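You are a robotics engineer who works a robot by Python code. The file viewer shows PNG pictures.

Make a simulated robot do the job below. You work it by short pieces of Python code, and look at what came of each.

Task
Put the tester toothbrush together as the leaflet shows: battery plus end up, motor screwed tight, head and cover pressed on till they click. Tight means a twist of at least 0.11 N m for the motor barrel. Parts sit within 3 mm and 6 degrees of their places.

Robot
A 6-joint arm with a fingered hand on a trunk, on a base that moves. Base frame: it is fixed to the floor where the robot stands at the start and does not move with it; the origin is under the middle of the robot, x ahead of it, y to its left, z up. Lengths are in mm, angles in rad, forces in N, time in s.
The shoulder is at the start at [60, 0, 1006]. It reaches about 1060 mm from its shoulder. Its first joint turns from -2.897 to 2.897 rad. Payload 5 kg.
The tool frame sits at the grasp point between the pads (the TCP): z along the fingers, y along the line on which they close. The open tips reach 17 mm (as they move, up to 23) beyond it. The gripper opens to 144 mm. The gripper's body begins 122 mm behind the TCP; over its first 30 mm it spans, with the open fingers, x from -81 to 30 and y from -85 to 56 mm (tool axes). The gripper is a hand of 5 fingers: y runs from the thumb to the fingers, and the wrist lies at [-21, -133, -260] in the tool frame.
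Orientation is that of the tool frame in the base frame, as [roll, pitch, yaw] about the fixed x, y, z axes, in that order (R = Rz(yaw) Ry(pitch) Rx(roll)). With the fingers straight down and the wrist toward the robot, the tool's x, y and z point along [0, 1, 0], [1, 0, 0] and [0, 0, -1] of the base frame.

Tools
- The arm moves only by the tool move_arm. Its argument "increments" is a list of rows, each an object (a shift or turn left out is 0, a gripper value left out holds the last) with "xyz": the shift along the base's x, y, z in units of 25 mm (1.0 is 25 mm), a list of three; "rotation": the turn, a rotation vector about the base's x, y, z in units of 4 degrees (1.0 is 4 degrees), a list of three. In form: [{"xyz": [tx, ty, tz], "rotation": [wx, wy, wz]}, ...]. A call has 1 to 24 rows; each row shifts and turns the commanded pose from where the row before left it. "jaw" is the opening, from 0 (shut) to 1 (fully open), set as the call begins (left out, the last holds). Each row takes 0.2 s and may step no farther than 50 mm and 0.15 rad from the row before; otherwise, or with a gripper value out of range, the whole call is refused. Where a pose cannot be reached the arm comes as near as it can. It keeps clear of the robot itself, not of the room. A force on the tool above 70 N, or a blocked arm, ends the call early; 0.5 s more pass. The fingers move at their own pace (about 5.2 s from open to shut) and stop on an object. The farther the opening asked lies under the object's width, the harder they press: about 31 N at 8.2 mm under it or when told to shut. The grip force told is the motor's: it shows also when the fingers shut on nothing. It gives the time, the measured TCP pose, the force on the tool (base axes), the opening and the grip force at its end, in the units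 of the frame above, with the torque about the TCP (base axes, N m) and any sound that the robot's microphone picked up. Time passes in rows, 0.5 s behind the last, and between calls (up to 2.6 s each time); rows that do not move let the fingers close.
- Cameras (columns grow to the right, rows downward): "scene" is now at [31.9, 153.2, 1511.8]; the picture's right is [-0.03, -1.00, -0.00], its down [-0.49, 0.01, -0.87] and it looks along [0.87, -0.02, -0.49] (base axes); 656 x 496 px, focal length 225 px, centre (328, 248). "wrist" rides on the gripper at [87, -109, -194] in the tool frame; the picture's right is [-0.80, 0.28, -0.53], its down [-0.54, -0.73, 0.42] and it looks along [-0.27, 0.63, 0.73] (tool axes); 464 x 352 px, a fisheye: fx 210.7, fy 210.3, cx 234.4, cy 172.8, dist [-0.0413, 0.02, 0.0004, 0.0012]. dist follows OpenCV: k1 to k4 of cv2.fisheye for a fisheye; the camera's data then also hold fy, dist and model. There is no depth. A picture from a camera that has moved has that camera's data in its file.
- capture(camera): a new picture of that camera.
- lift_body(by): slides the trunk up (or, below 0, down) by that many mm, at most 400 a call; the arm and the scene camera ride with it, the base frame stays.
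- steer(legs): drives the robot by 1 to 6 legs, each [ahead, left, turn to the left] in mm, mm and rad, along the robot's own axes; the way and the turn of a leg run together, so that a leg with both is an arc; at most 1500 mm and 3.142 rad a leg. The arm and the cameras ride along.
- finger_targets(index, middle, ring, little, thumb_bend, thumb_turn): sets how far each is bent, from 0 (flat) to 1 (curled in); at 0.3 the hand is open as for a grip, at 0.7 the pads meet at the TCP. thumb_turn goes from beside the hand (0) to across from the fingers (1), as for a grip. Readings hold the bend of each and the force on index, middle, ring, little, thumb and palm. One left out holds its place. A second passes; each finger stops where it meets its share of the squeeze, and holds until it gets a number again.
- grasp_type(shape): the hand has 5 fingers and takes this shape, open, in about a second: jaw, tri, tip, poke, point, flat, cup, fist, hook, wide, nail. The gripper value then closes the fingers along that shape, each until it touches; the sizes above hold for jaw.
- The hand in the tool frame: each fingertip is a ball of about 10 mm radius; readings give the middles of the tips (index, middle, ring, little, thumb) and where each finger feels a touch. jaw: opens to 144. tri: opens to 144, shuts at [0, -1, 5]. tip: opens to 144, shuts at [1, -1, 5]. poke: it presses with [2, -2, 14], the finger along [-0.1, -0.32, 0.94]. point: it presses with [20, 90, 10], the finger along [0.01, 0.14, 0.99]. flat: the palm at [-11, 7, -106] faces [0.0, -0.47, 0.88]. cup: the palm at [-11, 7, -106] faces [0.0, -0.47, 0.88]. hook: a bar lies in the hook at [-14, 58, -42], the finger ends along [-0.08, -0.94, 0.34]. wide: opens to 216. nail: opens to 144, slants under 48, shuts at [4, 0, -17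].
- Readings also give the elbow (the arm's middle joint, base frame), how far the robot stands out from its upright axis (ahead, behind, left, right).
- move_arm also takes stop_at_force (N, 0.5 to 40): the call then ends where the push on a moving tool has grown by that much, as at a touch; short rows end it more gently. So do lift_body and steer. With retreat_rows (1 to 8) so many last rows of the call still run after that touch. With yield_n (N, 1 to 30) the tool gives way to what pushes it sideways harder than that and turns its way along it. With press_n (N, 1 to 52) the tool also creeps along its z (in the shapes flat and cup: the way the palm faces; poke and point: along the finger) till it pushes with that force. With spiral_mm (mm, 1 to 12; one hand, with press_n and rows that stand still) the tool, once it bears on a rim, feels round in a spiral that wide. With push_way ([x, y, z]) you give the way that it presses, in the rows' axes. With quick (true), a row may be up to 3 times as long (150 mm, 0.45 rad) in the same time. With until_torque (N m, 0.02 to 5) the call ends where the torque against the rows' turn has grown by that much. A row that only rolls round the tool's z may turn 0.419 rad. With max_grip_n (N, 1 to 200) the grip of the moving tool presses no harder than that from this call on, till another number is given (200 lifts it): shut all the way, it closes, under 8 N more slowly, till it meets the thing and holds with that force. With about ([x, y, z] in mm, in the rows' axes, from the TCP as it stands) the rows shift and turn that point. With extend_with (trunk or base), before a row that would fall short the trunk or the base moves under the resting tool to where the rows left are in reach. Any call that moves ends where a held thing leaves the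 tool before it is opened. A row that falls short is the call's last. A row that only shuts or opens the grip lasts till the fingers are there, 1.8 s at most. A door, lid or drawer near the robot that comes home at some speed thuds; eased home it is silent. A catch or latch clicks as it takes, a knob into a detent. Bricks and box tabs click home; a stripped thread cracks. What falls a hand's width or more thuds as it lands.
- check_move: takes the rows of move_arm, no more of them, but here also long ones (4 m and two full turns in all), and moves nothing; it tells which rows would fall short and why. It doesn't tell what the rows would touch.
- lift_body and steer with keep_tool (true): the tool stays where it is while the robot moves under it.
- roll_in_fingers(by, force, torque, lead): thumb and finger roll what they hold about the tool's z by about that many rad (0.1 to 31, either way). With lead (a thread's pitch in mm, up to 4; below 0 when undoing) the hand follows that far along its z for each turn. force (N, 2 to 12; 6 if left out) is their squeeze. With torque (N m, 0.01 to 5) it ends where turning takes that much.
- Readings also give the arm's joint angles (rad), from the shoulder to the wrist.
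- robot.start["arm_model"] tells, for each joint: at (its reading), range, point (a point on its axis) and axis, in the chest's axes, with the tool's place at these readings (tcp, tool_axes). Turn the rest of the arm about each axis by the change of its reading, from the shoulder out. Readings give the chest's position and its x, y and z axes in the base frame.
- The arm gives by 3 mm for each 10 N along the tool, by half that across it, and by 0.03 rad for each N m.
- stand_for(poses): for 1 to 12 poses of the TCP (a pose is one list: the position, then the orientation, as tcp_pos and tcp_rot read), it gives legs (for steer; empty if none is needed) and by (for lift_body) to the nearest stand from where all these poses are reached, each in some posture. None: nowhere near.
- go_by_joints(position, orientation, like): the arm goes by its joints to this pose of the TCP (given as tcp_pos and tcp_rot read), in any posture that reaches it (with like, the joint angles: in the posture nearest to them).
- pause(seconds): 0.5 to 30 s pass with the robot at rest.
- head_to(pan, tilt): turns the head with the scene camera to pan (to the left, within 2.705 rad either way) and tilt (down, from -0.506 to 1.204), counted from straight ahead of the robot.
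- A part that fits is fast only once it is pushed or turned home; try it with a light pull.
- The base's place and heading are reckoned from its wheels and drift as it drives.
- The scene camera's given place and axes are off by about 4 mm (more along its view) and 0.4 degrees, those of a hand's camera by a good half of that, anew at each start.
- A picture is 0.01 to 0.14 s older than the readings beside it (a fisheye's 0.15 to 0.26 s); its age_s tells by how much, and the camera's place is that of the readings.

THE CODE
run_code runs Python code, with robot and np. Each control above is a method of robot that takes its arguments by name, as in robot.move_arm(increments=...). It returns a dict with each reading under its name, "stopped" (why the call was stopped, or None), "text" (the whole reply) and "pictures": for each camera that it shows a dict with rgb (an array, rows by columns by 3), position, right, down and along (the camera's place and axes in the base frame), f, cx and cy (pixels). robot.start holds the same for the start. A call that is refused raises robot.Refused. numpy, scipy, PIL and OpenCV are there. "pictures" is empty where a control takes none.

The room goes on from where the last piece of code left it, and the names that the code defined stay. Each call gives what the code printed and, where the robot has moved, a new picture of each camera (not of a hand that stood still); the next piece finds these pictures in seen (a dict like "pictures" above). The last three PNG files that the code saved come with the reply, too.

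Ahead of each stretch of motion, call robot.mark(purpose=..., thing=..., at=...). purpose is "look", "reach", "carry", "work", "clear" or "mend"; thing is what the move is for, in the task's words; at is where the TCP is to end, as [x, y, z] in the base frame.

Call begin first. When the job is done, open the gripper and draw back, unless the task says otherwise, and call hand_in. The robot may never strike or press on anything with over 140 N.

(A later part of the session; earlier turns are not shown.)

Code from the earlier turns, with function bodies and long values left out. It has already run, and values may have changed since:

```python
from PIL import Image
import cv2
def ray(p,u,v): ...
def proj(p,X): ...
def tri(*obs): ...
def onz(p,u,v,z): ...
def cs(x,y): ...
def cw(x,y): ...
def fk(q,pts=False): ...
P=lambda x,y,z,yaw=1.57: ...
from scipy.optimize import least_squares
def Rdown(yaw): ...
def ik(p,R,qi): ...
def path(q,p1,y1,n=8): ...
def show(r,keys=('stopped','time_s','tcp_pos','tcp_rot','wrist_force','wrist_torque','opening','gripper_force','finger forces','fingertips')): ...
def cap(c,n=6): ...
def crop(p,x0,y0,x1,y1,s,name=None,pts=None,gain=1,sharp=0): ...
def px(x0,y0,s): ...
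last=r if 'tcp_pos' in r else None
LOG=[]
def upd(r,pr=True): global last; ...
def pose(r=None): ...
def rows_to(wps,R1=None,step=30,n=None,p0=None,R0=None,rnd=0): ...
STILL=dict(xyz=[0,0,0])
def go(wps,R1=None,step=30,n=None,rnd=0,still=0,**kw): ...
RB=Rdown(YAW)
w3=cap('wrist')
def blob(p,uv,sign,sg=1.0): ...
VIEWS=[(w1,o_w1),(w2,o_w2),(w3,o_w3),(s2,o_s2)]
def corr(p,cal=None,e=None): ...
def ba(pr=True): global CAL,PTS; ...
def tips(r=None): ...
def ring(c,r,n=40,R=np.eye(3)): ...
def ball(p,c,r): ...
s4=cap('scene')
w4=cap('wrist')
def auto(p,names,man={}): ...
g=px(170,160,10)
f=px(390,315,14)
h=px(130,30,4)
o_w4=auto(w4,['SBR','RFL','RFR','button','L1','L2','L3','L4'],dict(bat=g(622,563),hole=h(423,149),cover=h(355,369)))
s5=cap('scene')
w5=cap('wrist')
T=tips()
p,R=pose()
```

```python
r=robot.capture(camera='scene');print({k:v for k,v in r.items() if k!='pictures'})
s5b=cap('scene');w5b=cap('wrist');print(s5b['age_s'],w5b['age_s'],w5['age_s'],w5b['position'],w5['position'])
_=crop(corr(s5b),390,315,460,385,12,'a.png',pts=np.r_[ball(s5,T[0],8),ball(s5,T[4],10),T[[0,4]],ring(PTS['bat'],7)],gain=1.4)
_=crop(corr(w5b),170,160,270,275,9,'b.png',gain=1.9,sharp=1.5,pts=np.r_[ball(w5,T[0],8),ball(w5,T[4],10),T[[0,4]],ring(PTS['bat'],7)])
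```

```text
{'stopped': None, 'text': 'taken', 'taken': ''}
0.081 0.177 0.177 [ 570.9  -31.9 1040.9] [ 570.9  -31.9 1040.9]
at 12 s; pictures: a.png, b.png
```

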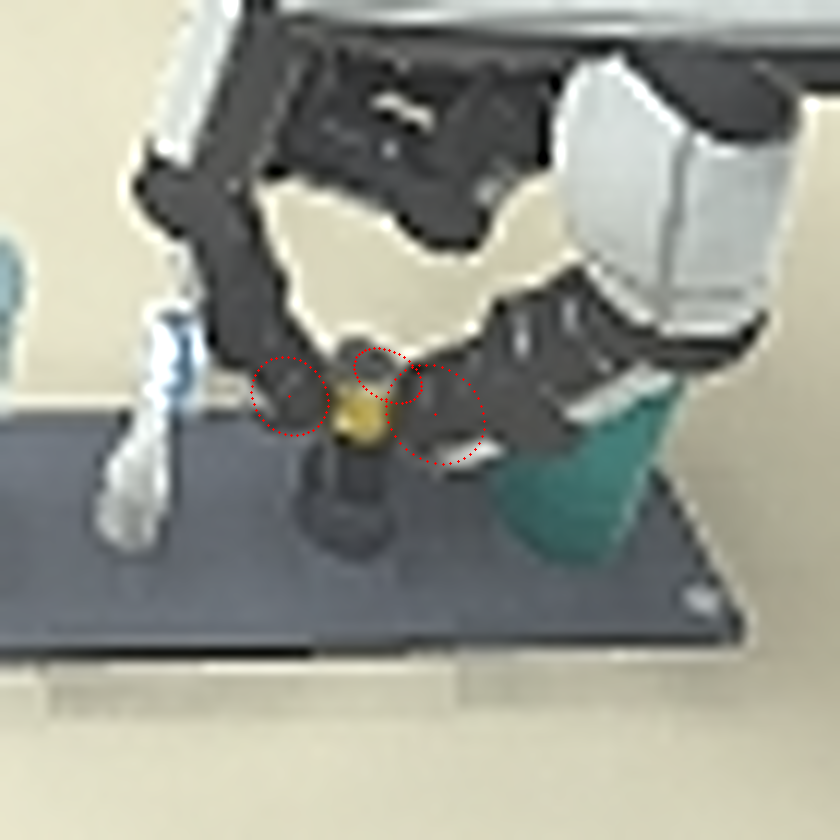

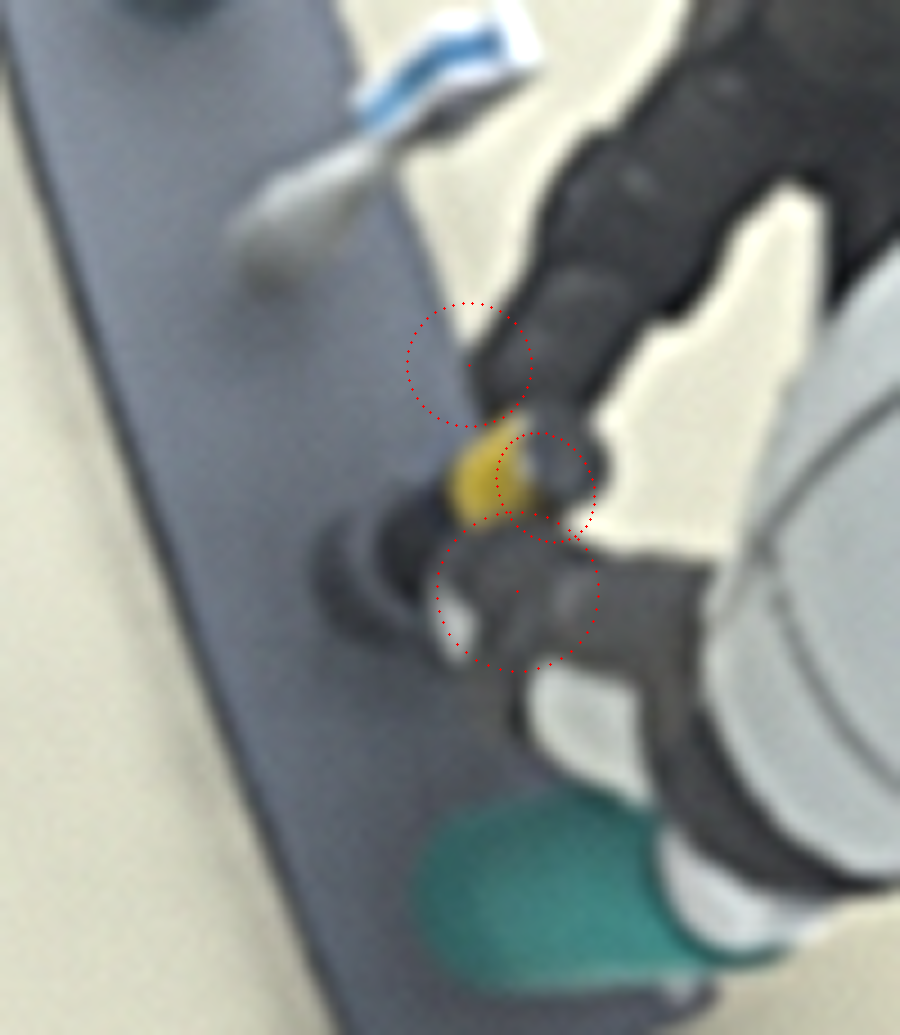

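```python
def pnp(w,names):
    o=auto(w,names)
    def f(e): return np.r_[((proj(corr(w,None,e),[PTS[k] for k in o])-np.array(list(o.values())))/.2).ravel(),e/np.array([3,3,3,.5,.5,.5])]
    r=least_squares(f,np.zeros(6),loss='soft_l1');q=corr(w,None,r.x)
    print('pnp shift',q['position']-corr(w)['position'],r.x[3:],'rms',np.sqrt(np.mean(r.fun[:-6]**2))*.2);return q
pnp(w5b,['SBR','RFL','RFR','button','L1','L2','L3','L4']);pnp(w4,['SBR','RFL','RFR','button','L1','L2','L3','L4'])
def fkb(r): return fk(np.array(r['joint angles']))[0]@np.array(r['chest axes'])+r['chest position']
for x in LOG: print(x['tcp_pos'],fkb(x))
robot.mark(purpose='mend',thing='battery',at=[707,0,848])
r=upd(robot.move_arm(increments=[STILL]*3,jaw=36/144,max_grip_n=4))
s6=cap('scene');w6=cap('wrist');T=tips()
def two(s,w,extra,sb=(390,315,460,385,12),wb=(170,160,270,275,9)):
    T=tips()
    crop(corr(s),*sb,'a.png',pts=np.r_[ball(s,T[0],8),ball(s,T[4],10),T[[0,4]],extra],gain=1.2)
    crop(corr(w),*wb,'b.png',gain=1.7,sharp=1.5,pts=np.r_[ball(w,T[0],8),ball(w,T[4],10),T[[0,4]],extra])
two(s6,w6,ring(PTS['bat'],7))
```

```text
pnp shift [-1.133  1.042  0.489] [-0.11  -0.017 -0.111] rms 0.2169975336969639
pnp shift [-0.124  0.704 -0.828] [-0.09   0.162 -0.18 ] rms 0.08179710297327496
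[677.6, -193.9, 961.2] [ 677.061 -194.889  963.018]
[706.3, -0.1, 911.6] [706.953  -0.461 914.371]
[704.0, 0.9, 855.2] [703.791   1.05  855.491]
[706.8, -0.1, 847.6] [707.074  -1.153 850.763]
time_s: 13.5
tcp_pos: [706.7, -0.0, 849.2]
tcp_rot: [3.137, 0.004, 2.463]
wrist_force: [0.0, 0.0, -0.3]
mean force: [0.04, -0.98, 0.31]
wrist_torque: [0.0, -0.03, 0.03]
opening: 36.7
gripper_force: 0.0
bend: [0.6, 0.93, 0.95, 0.96, 0.61, 1.0]
finger forces: [0.0, 0.1, 0.2, 0.1, 0.1, 0.0]
fingertips: [[1.7, 27.3, 4.7], [-12.3, -4.5, -67.2], [-34.8, -10.1, -79.3], [-50.7, -12.0, -87.8], [0.5, -28.7, 3.9]]
joint angles: [0.656, -0.223, 0.0, 2.171, 0.298, 1.41, -2.115]
joints allow a turn about the tool's z of: [0.349, -0.873]
at 14 s; pictures: scene, wrist, a.png, b.png
```

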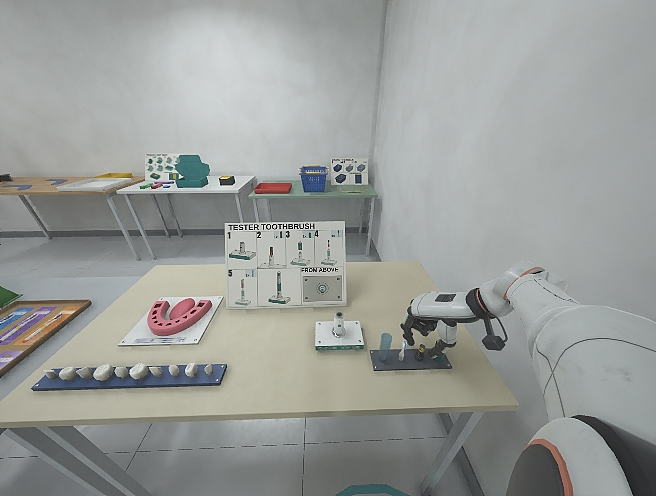

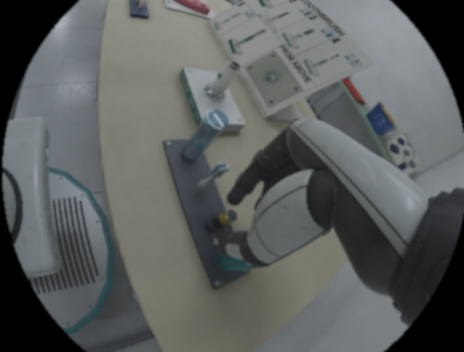

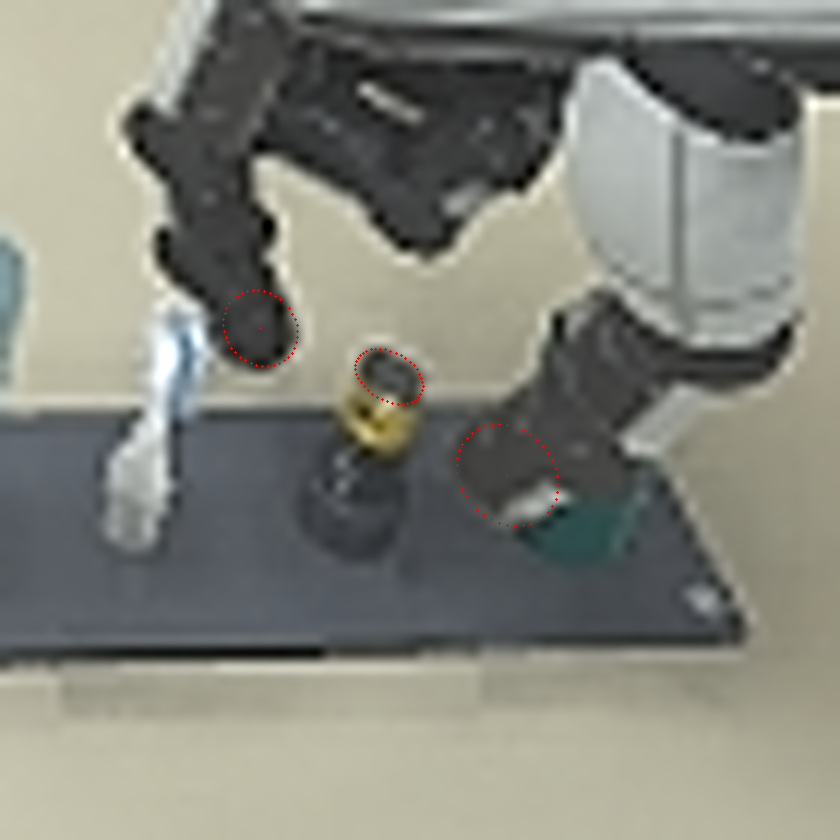

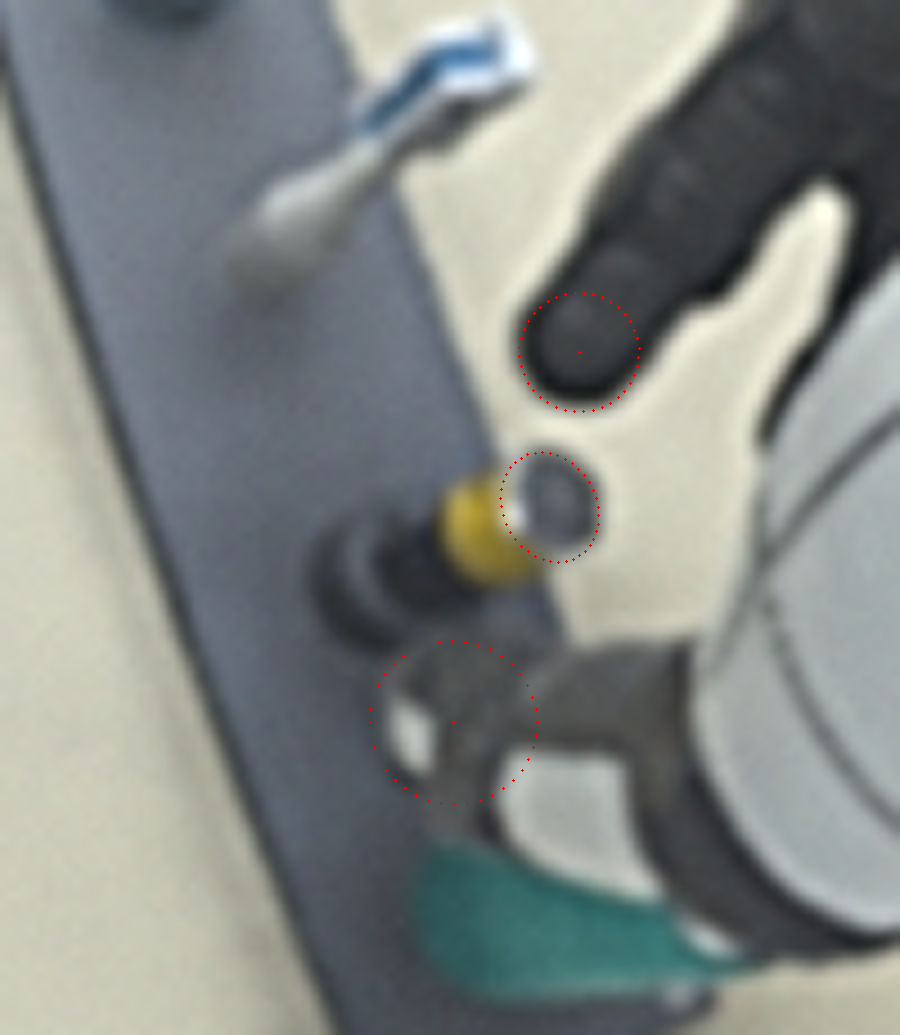

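```python
robot.mark(purpose='reach',thing='battery',at=[707,0,849])
r=upd(robot.move_arm(increments=[STILL],jaw=0,max_grip_n=4))
s7=cap('scene');w7=cap('wrist');two(s7,w7,ring(PTS['bat'],7))
```

```text
time_s: 15.2
tcp_pos: [706.7, -0.0, 849.3]
tcp_rot: [3.137, 0.004, 2.463]
wrist_force: [0.2, 0.1, 1.8]
mean force: [-0.02, -0.04, 0.24]
wrist_torque: [-0.01, 0.0, 0.0]
opening: 7.0
gripper_force: 4.0
bend: [0.66, 0.96, 0.98, 0.99, 0.68, 1.0]
finger forces: [3.9, 0.0, 0.1, 0.0, 4.0, 0.0]
fingertips: [[1.8, 13.9, 6.6], [-12.9, -5.1, -74.4], [-35.1, -9.4, -85.1], [-50.7, -10.7, -92.9], [0.1, -17.9, 4.6]]
touch: [[3.7, 5.5, 6.0], -, -, -, [1.8, -6.2, 5.3]]
joint angles: [0.656, -0.223, 0.0, 2.171, 0.298, 1.41, -2.115]
joints allow a turn about the tool's z of: [0.349, -0.873]
at 15 s; pictures: scene, wrist, a.png, b.png
```

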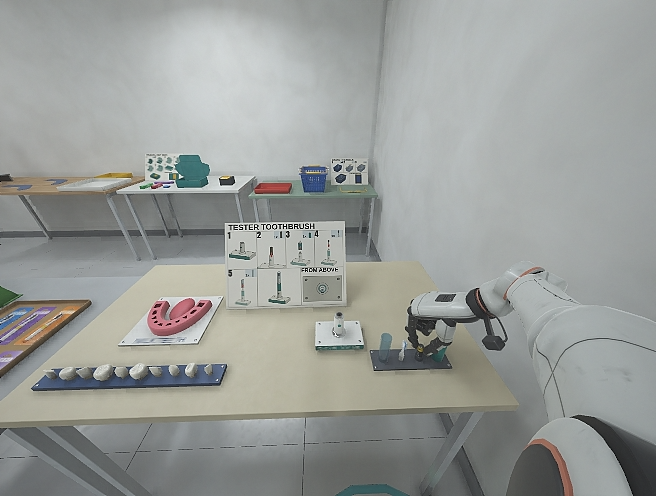

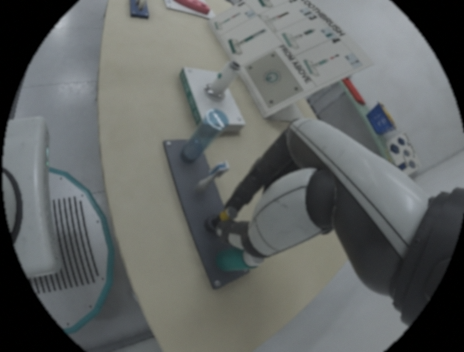

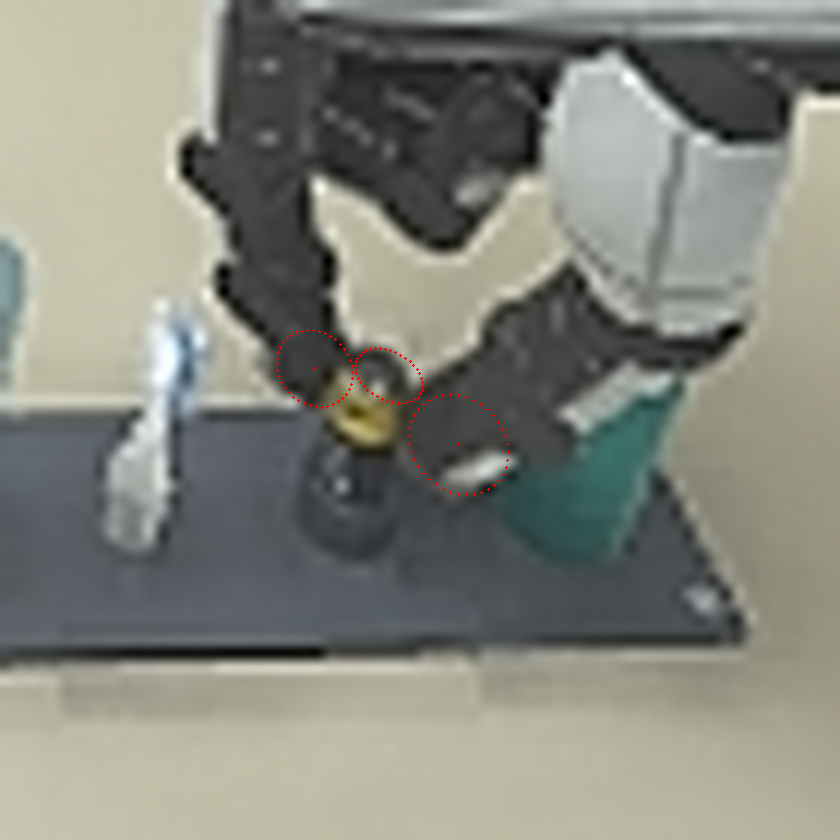

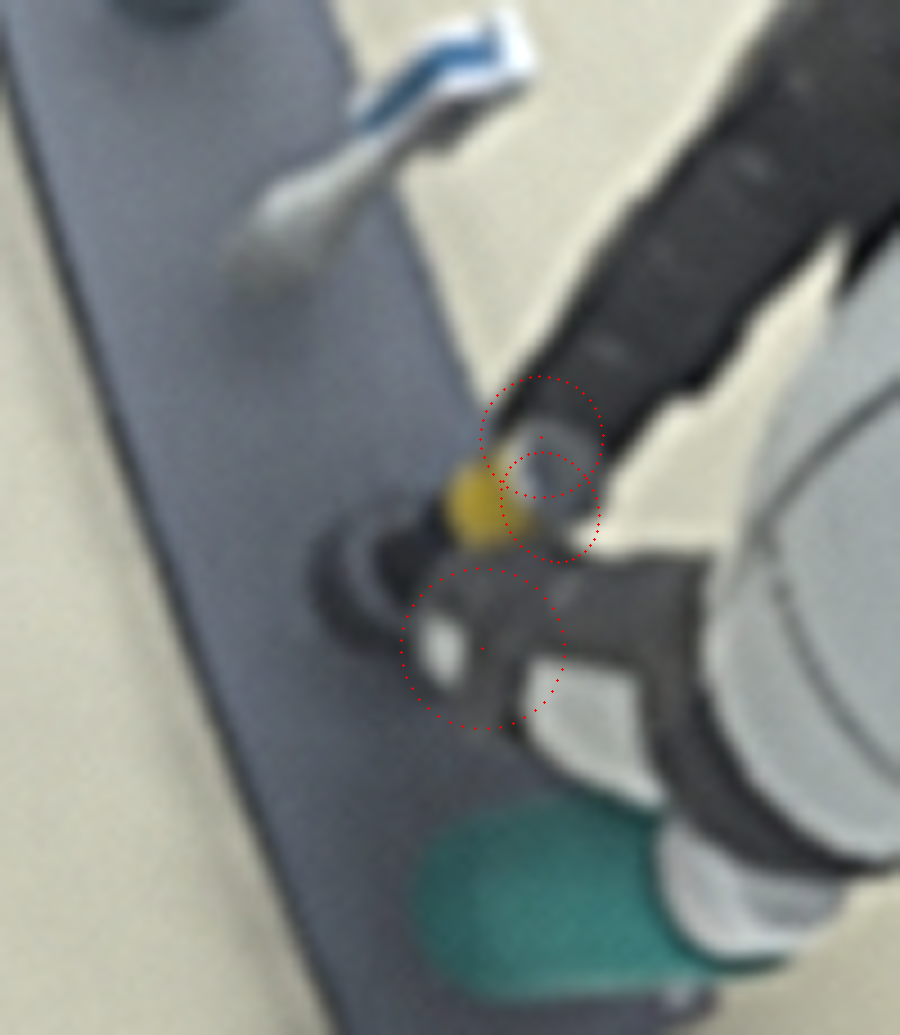

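```python
def held(r=None):
    r=r or last;f=r['finger forces'];return f[0]>1 and f[4]>1 and abs(r['fingertips'][0][0]-r['fingertips'][4][0])<7
H=PTS['hole'].copy()
tgt=H-RB@np.array([2.8,-0.6,0]);tgt[2]=949
robot.mark(purpose='carry',thing='battery',at=[float(tgt[0]),float(tgt[1]),915])
p,R=pose()
r=go([p+[0,0,22]],n=3)
if held() and not r['stopped']:
    r=go([[p[0],p[1],968],[tgt[0],tgt[1],968],tgt],RB,n=20,rnd=35,still=1)
s8=cap('scene');w8=cap('wrist');p,R=pose();r8=last
two(s8,w8,np.r_[ring(H,7.5),ring(p+R@[2.8,-.6,45],7),ring(p+R@[2.8,-.6,-5],7)],sb=(305,270,375,350,12),wb=(150,160,270,285,8))
_=crop(corr(w8),60,0,400,352,3,'c.png',gain=1.5,sharp=1.5,pts=np.array(list(PTS.values())))
```

```text
time_s: 16.3
tcp_pos: [707.0, 1.1, 871.0]
tcp_rot: [3.139, 0.006, 2.463]
wrist_force: [-0.1, 0.1, 1.1]
wrist_torque: [0.01, 0.0, 0.01]
opening: 7.1
gripper_force: 3.2
bend: [0.7, 0.97, 0.99, 1.0, 0.68, 1.0]
finger forces: [0.0, 0.0, 0.1, 0.0, 0.5, 0.0]
fingertips: [[1.5, 8.7, 4.8], [-12.8, -5.0, -76.2], [-35.3, -8.3, -87.2], [-52.4, -10.0, -94.7], [1.5, -11.2, 2.6]]
touch: [-, -, -, -, [4.1, -3.7, 8.1]]
joint angles: [0.656, -0.241, 0.0, 2.133, 0.265, 1.464, -2.096]
joints allow a turn about the tool's z of: [0.349, -0.873]
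at 16 s; pictures: scene, wrist, a.png, b.png, c.png
```

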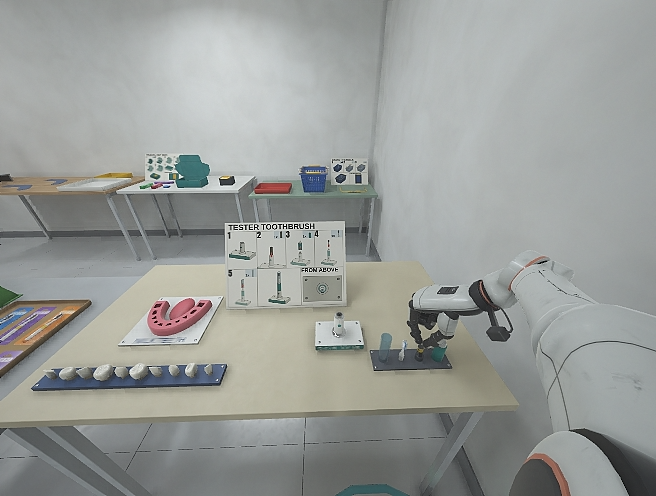

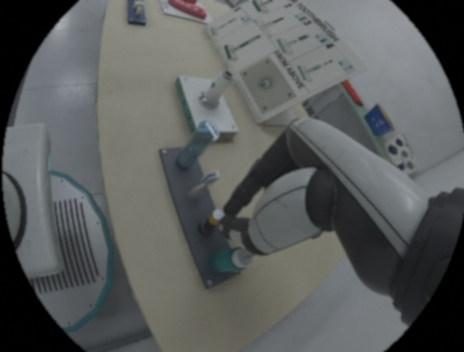

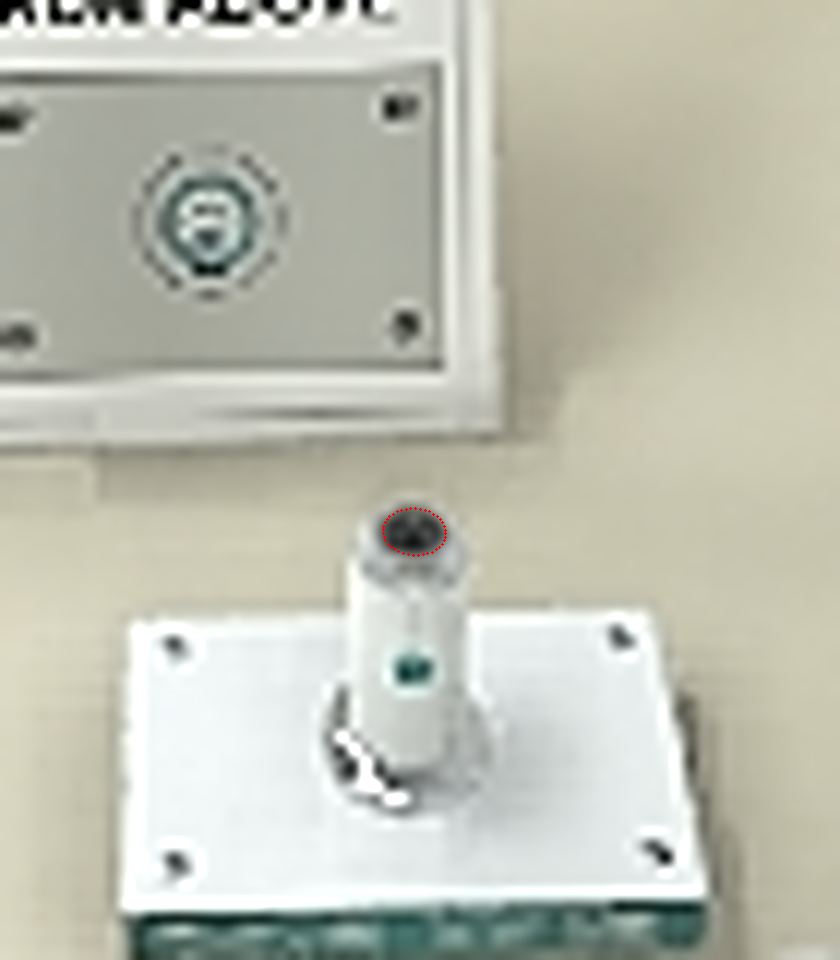

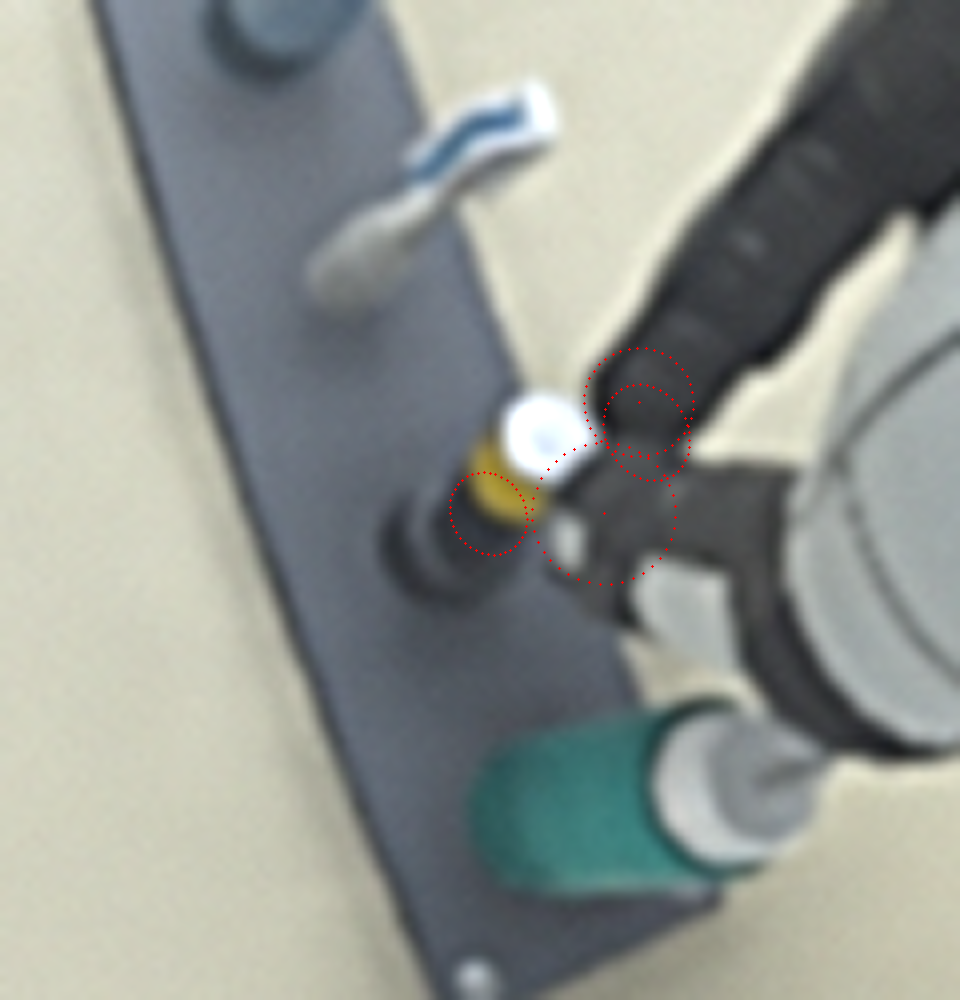

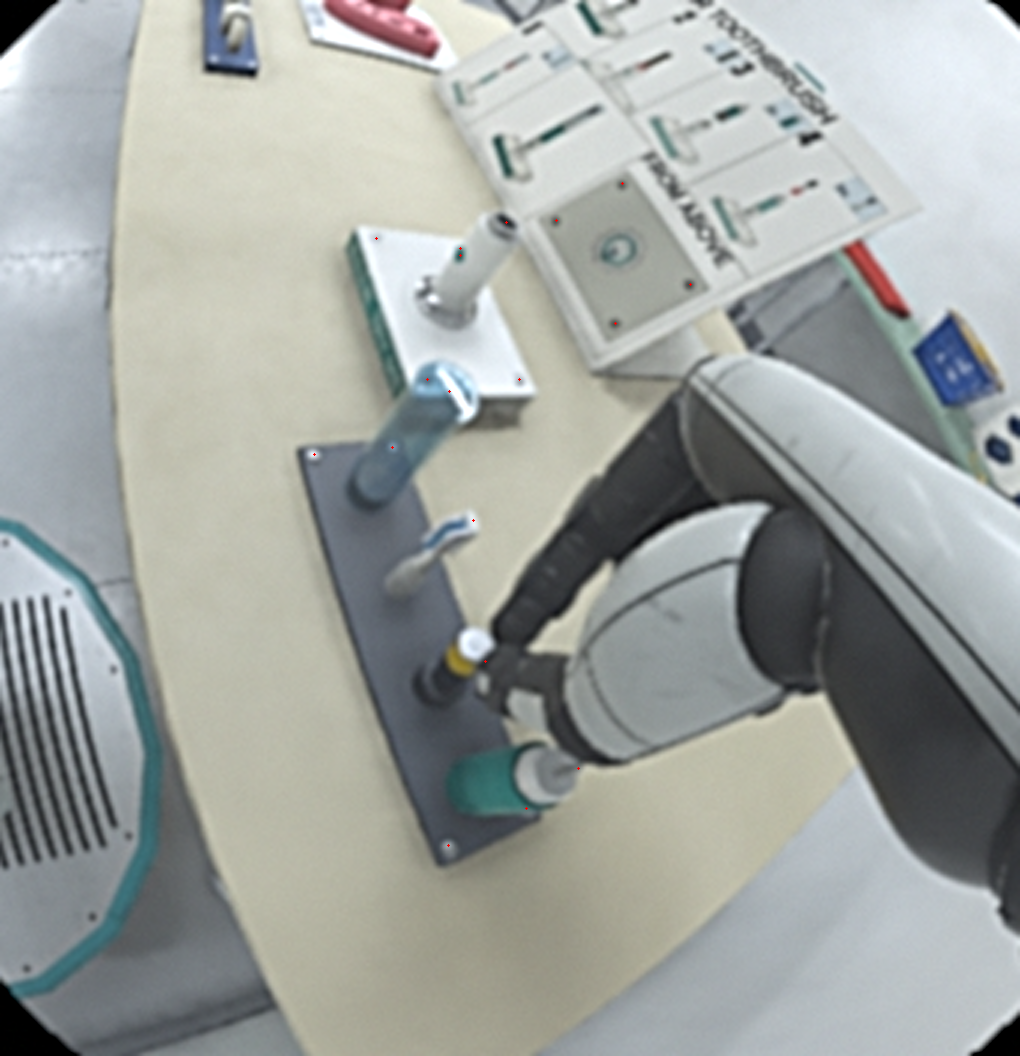

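```python
B0=PTS['bat'].copy()
crop(corr(s8),400,322,450,372,18,'a.png',pts=np.r_[ring(B0,7),ring(B0-[0,0,38],10),ring(B0-[0,0,50],10)],gain=1.6)
crop(corr(w8),185,190,250,245,16,'b.png',pts=np.r_[ring(B0,7),ring(B0-[0,0,38],10),ring(B0-[0,0,50],10)],gain=2.2,sharp=1.5)
_=crop(corr(w3),180,210,225,250,20,'c.png',pts=np.r_[ring(B0,7),ring(B0-[0,0,38],10),ring(B0-[0,0,50],10)],gain=2.2,sharp=1.5)
```

```text
at 16 s; pictures: a.png, b.png, c.png
```

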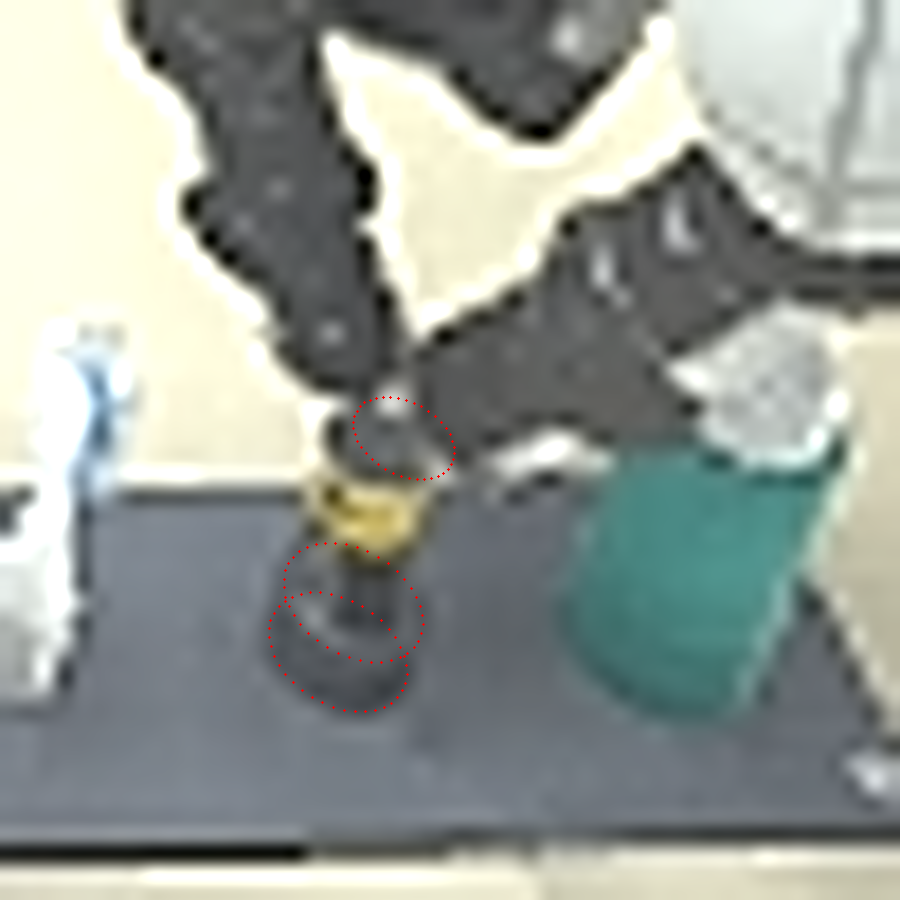

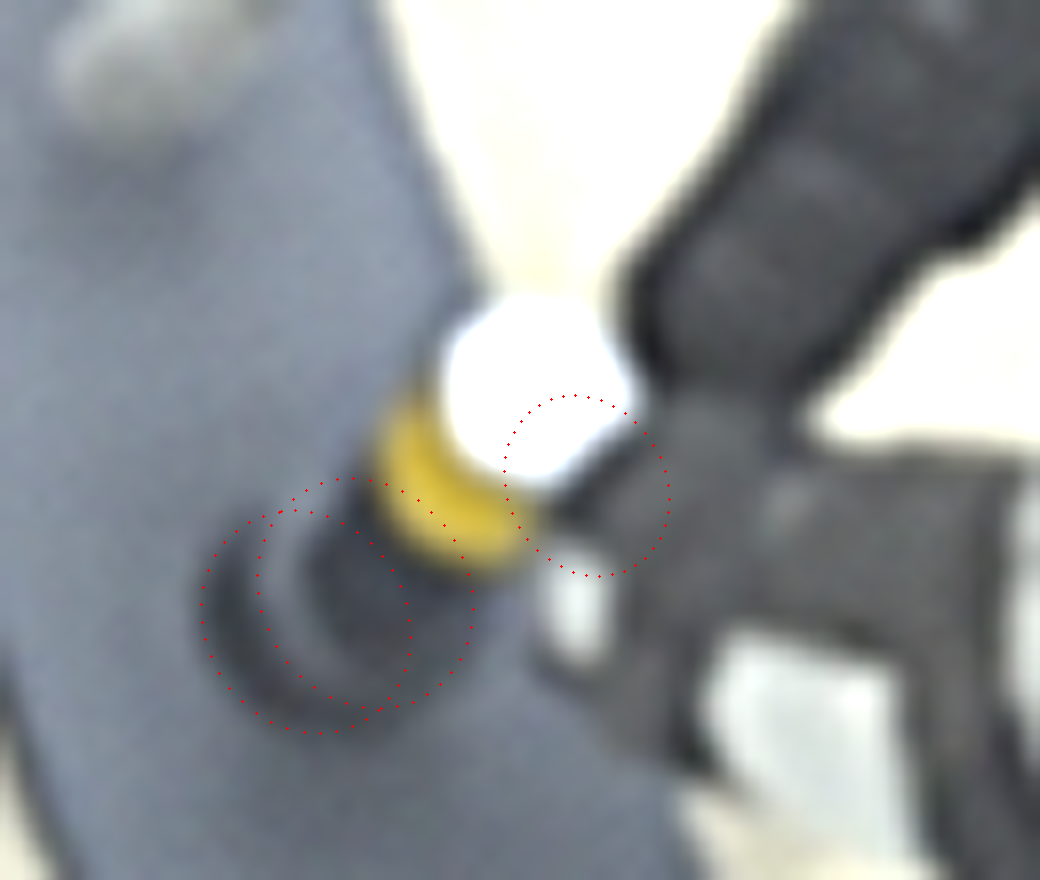

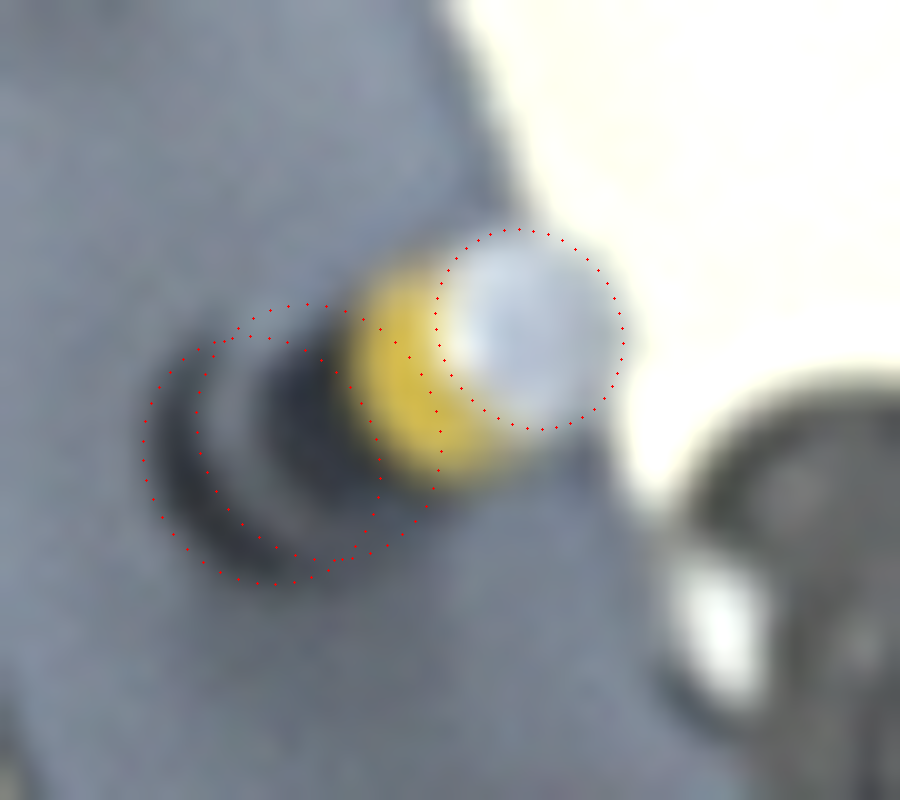

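```python
f=px(390,315,12);g=px(170,160,9)
for nm,s,w,a,b,rr in (('open',s6,w6,f(388,375),g(554,504),LOG[-3]),('held',s7,w7,f(376,374),g(550,474),LOG[-2]),('now',s8,w8,px(400,322,18)(381,438),px(185,190,16)(542,395),LOG[-1])):
    X,e=tri((corr(s),*a),(corr(w),*b));p,R=pose(rr);print(nm,X,e,'tool',(X-p)@R,'| at z0:',onz(corr(w),*b,854.6),onz(corr(s),*a,854.6))
ims=[crop(w,195,190,260,250,9,gain=2.4,sharp=2) for w in (w6,w7)]
ims2=[crop(s,400,328,445,368,13,gain=1.7) for s in (s6,s7)]
Image.fromarray(np.vstack([np.hstack(ims),np.hstack(ims2)])).save('a.png')
print(LOG[-1]['text'])
```

```text
open [704.472   0.732 854.653] [0.2, 0.2] tool [ 2.172 -0.803 -5.465] | at z0: [704.767   0.788 854.6  ] [704.245   0.737 854.6  ]
held [703.234   4.093 856.683] [0.5, 0.5] tool [ 5.238  1.044 -7.399] | at z0: [705.373   4.61  854.6  ] [704.19    3.313 854.6  ]
now [698.239   6.669 861.354] [0.1, 0.1] tool [10.374 -1.189  9.581] | at z0: [702.333   7.904 854.6  ] [703.698   3.919 854.6  ]
time_s: 16.3
tcp_pos: [707.0, 1.1, 871.0]
tcp_rot: [3.139, 0.006, 2.463]
wrist_force: [-0.1, 0.1, 1.1]
wrist_torque: [0.01, 0.0, 0.01]
opening: 7.1
gripper_force: 3.2
shape: tip
bend: [0.7, 0.97, 0.99, 1.0, 0.68, 1.0]
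finger forces: [0.0, 0.0, 0.1, 0.0, 0.5, 0.0]
fingertips: [[1.5, 8.7, 4.8], [-12.8, -5.0, -76.2], [-35.3, -8.3, -87.2], [-52.4, -10.0, -94.7], [1.5, -11.2, 2.6]]
touch: [-, -, -, -, [4.1, -3.7, 8.1]]
joint angles: [0.656, -0.241, 0.0, 2.133, 0.265, 1.464, -2.096]
elbow: [294.7, 92.1, 1223.1]
joints allow a turn about the tool's z of: [0.349, -0.873]
trunk travel left (down, up): [-280.0, 310.0]
robot x, y, heading: [278.6, 63.2, 0.107]
stands out: [507.0, 319.0, 319.0, 319.0]
chest position: [275.5, 62.5, 871.7]
chest axes: [[0.9943, 0.1064, -0.0003], [-0.1064, 0.9943, -0.0001], [0.0002, 0.0001, 1.0]]
head pan, tilt: [-0.024, 0.511]
at 16 s; pictures: a.png
```

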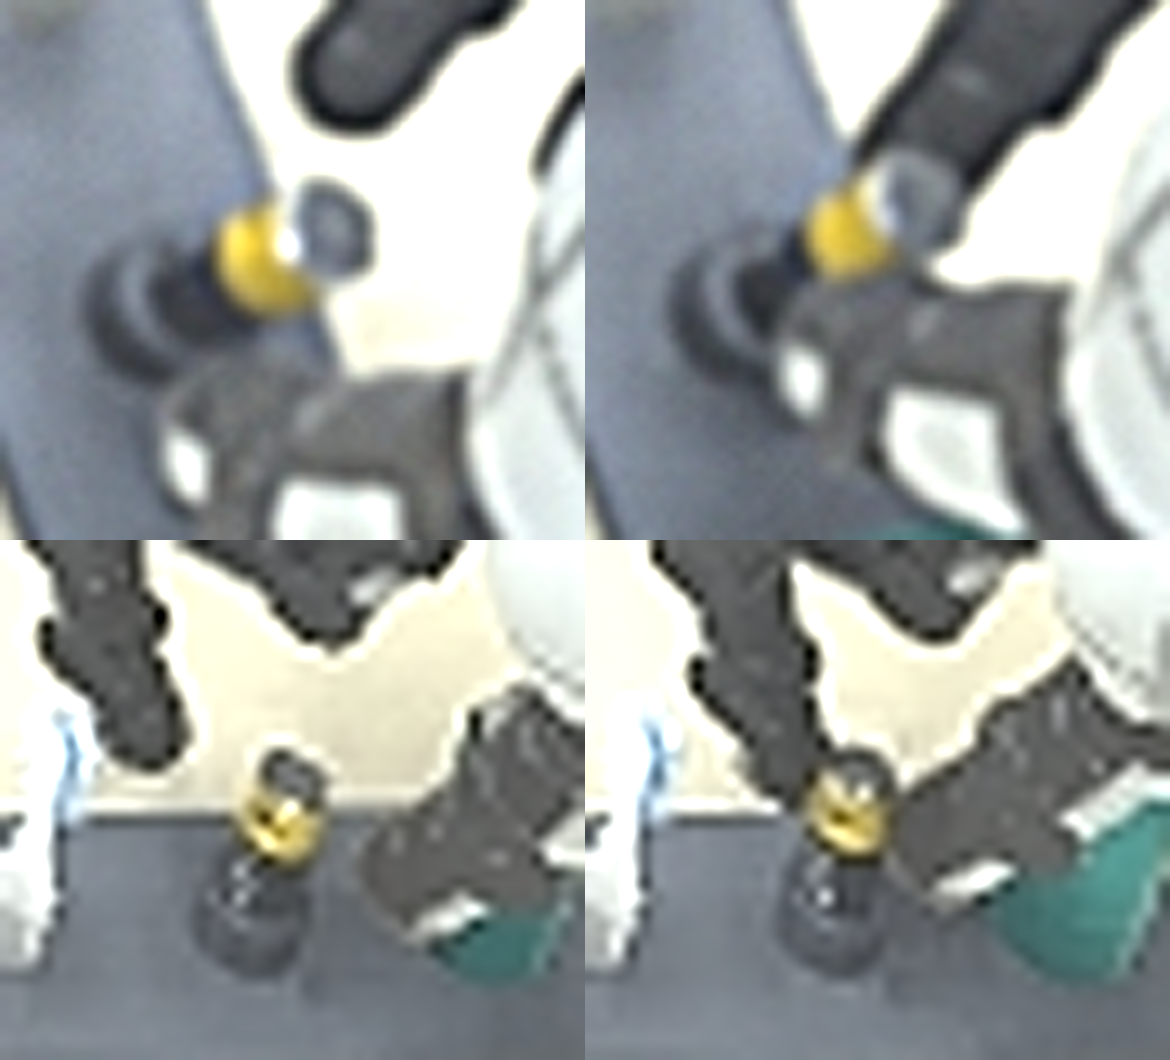

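```python
robot.mark(purpose='mend',thing='battery',at=[705,1,849])
r=upd(robot.move_arm(increments=[STILL],jaw=38/144))
s9=cap('scene');w9=cap('wrist');two(s9,w9,ring(B0,7))
```

```text
time_s: 17.3
tcp_pos: [706.9, 1.1, 870.7]
tcp_rot: [3.138, 0.006, 2.462]
wrist_force: [0.5, -0.5, 0.2]
mean force: [0.31, -0.07, 0.09]
wrist_torque: [-0.04, 0.0, -0.01]
opening: 37.6
gripper_force: 0.0
bend: [0.59, 0.93, 0.95, 0.96, 0.6, 1.0]
finger forces: [0.0, 0.1, 0.1, 0.0, 0.0, 0.0]
fingertips: [[0.0, 29.4, 6.5], [-12.1, -4.7, -66.5], [-35.7, -9.9, -79.2], [-50.3, -11.9, -87.1], [-0.6, -29.8, 4.3]]
joint angles: [0.656, -0.241, 0.0, 2.133, 0.264, 1.464, -2.096]
joints allow a turn about the tool's z of: [0.349, -0.873]
at 17 s; pictures: scene, wrist, a.png, b.png
```

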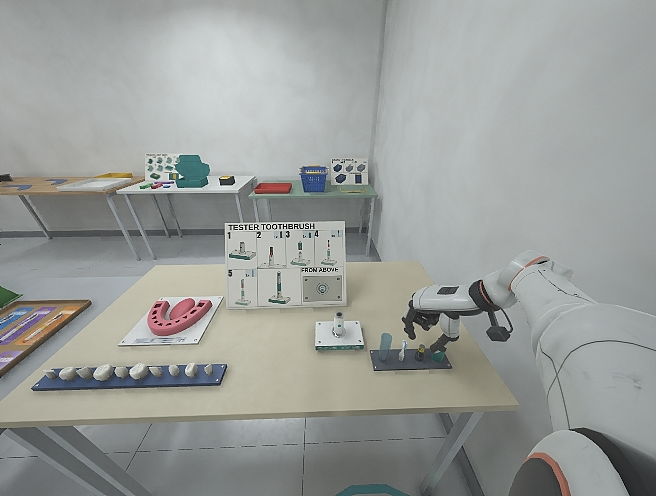

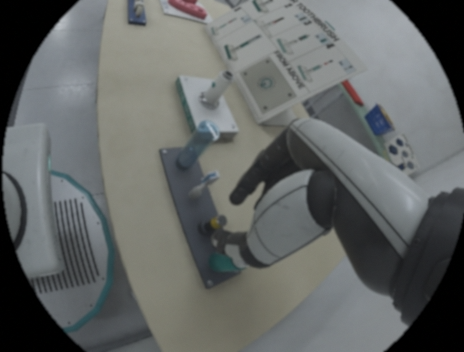

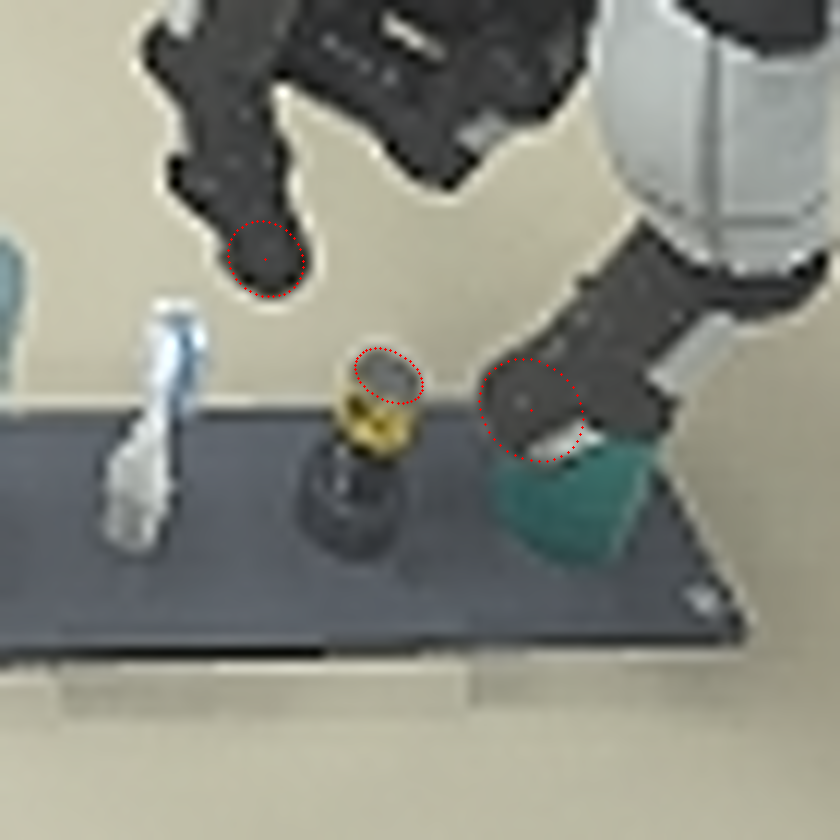

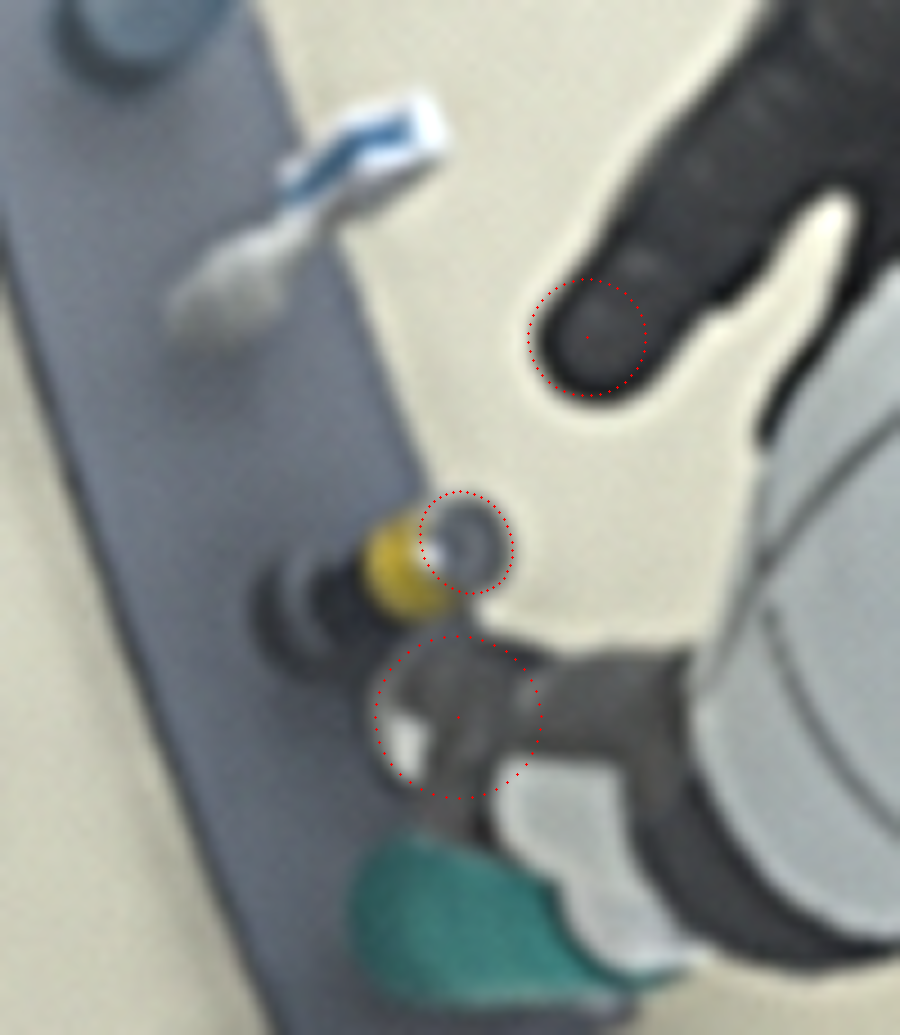

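```python
r=upd(robot.grasp_type(shape='tri'))
B=np.array([704.3,0.7,854.6])
ft=np.array(r['fingertips']);xc=(ft[0,0]+ft[1,0])/2;print('groove x',xc)
t=B-RB@np.array([xc,0.5,0]);t[2]=856
r=go([t],RB,n=16,jaw=38/144)
s10=cap('scene');w10=cap('wrist');two(s10,w10,np.r_[ring(B0,7),tips()[[1]]])
```

```text
time_s: 18.2
tcp_pos: [707.0, 1.2, 870.8]
tcp_rot: [3.139, 0.006, 2.465]
wrist_force: [-0.6, 0.2, -0.6]
wrist_torque: [-0.01, 0.0, -0.01]
opening: 132.0
gripper_force: 0.0
bend: [0.31, 0.35, 0.95, 0.96, 0.33, 0.98]
finger forces: [0.0, 0.1, 0.0, 0.0, 0.0, 0.0]
fingertips: [[12.1, 81.6, 5.5], [-12.9, 73.5, 6.3], [-35.7, -9.9, -79.2], [-50.3, -11.9, -87.1], [-0.3, -81.2, 3.0]]
joint angles: [0.656, -0.241, 0.0, 2.133, 0.264, 1.464, -2.096]

groove x -0.40000000000000036
time_s: 23.5
tcp_pos: [703.5, 0.3, 858.2]
tcp_rot: [-3.138, -0.002, 2.464]
wrist_force: [0.6, 0.0, 0.2]
wrist_torque: [0.03, 0.0, 0.03]
opening: 38.5
gripper_force: 0.0
bend: [0.59, 0.6, 0.95, 0.96, 0.59, 1.0]
finger forces: [0.0, 0.0, 0.0, 0.0, 0.0, 0.1]
fingertips: [[12.0, 28.9, 6.0], [-12.1, 29.1, 5.0], [-34.6, -10.4, -77.4], [-51.5, -12.3, -88.1], [0.1, -29.9, 3.6]]
joint angles: [0.658, -0.234, 0.0, 2.157, 0.272, 1.442, -2.105]
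joints allow a turn about the tool's z of: [0.349, -0.873]
at 23 s; pictures: scene, wrist, a.png, b.png
```

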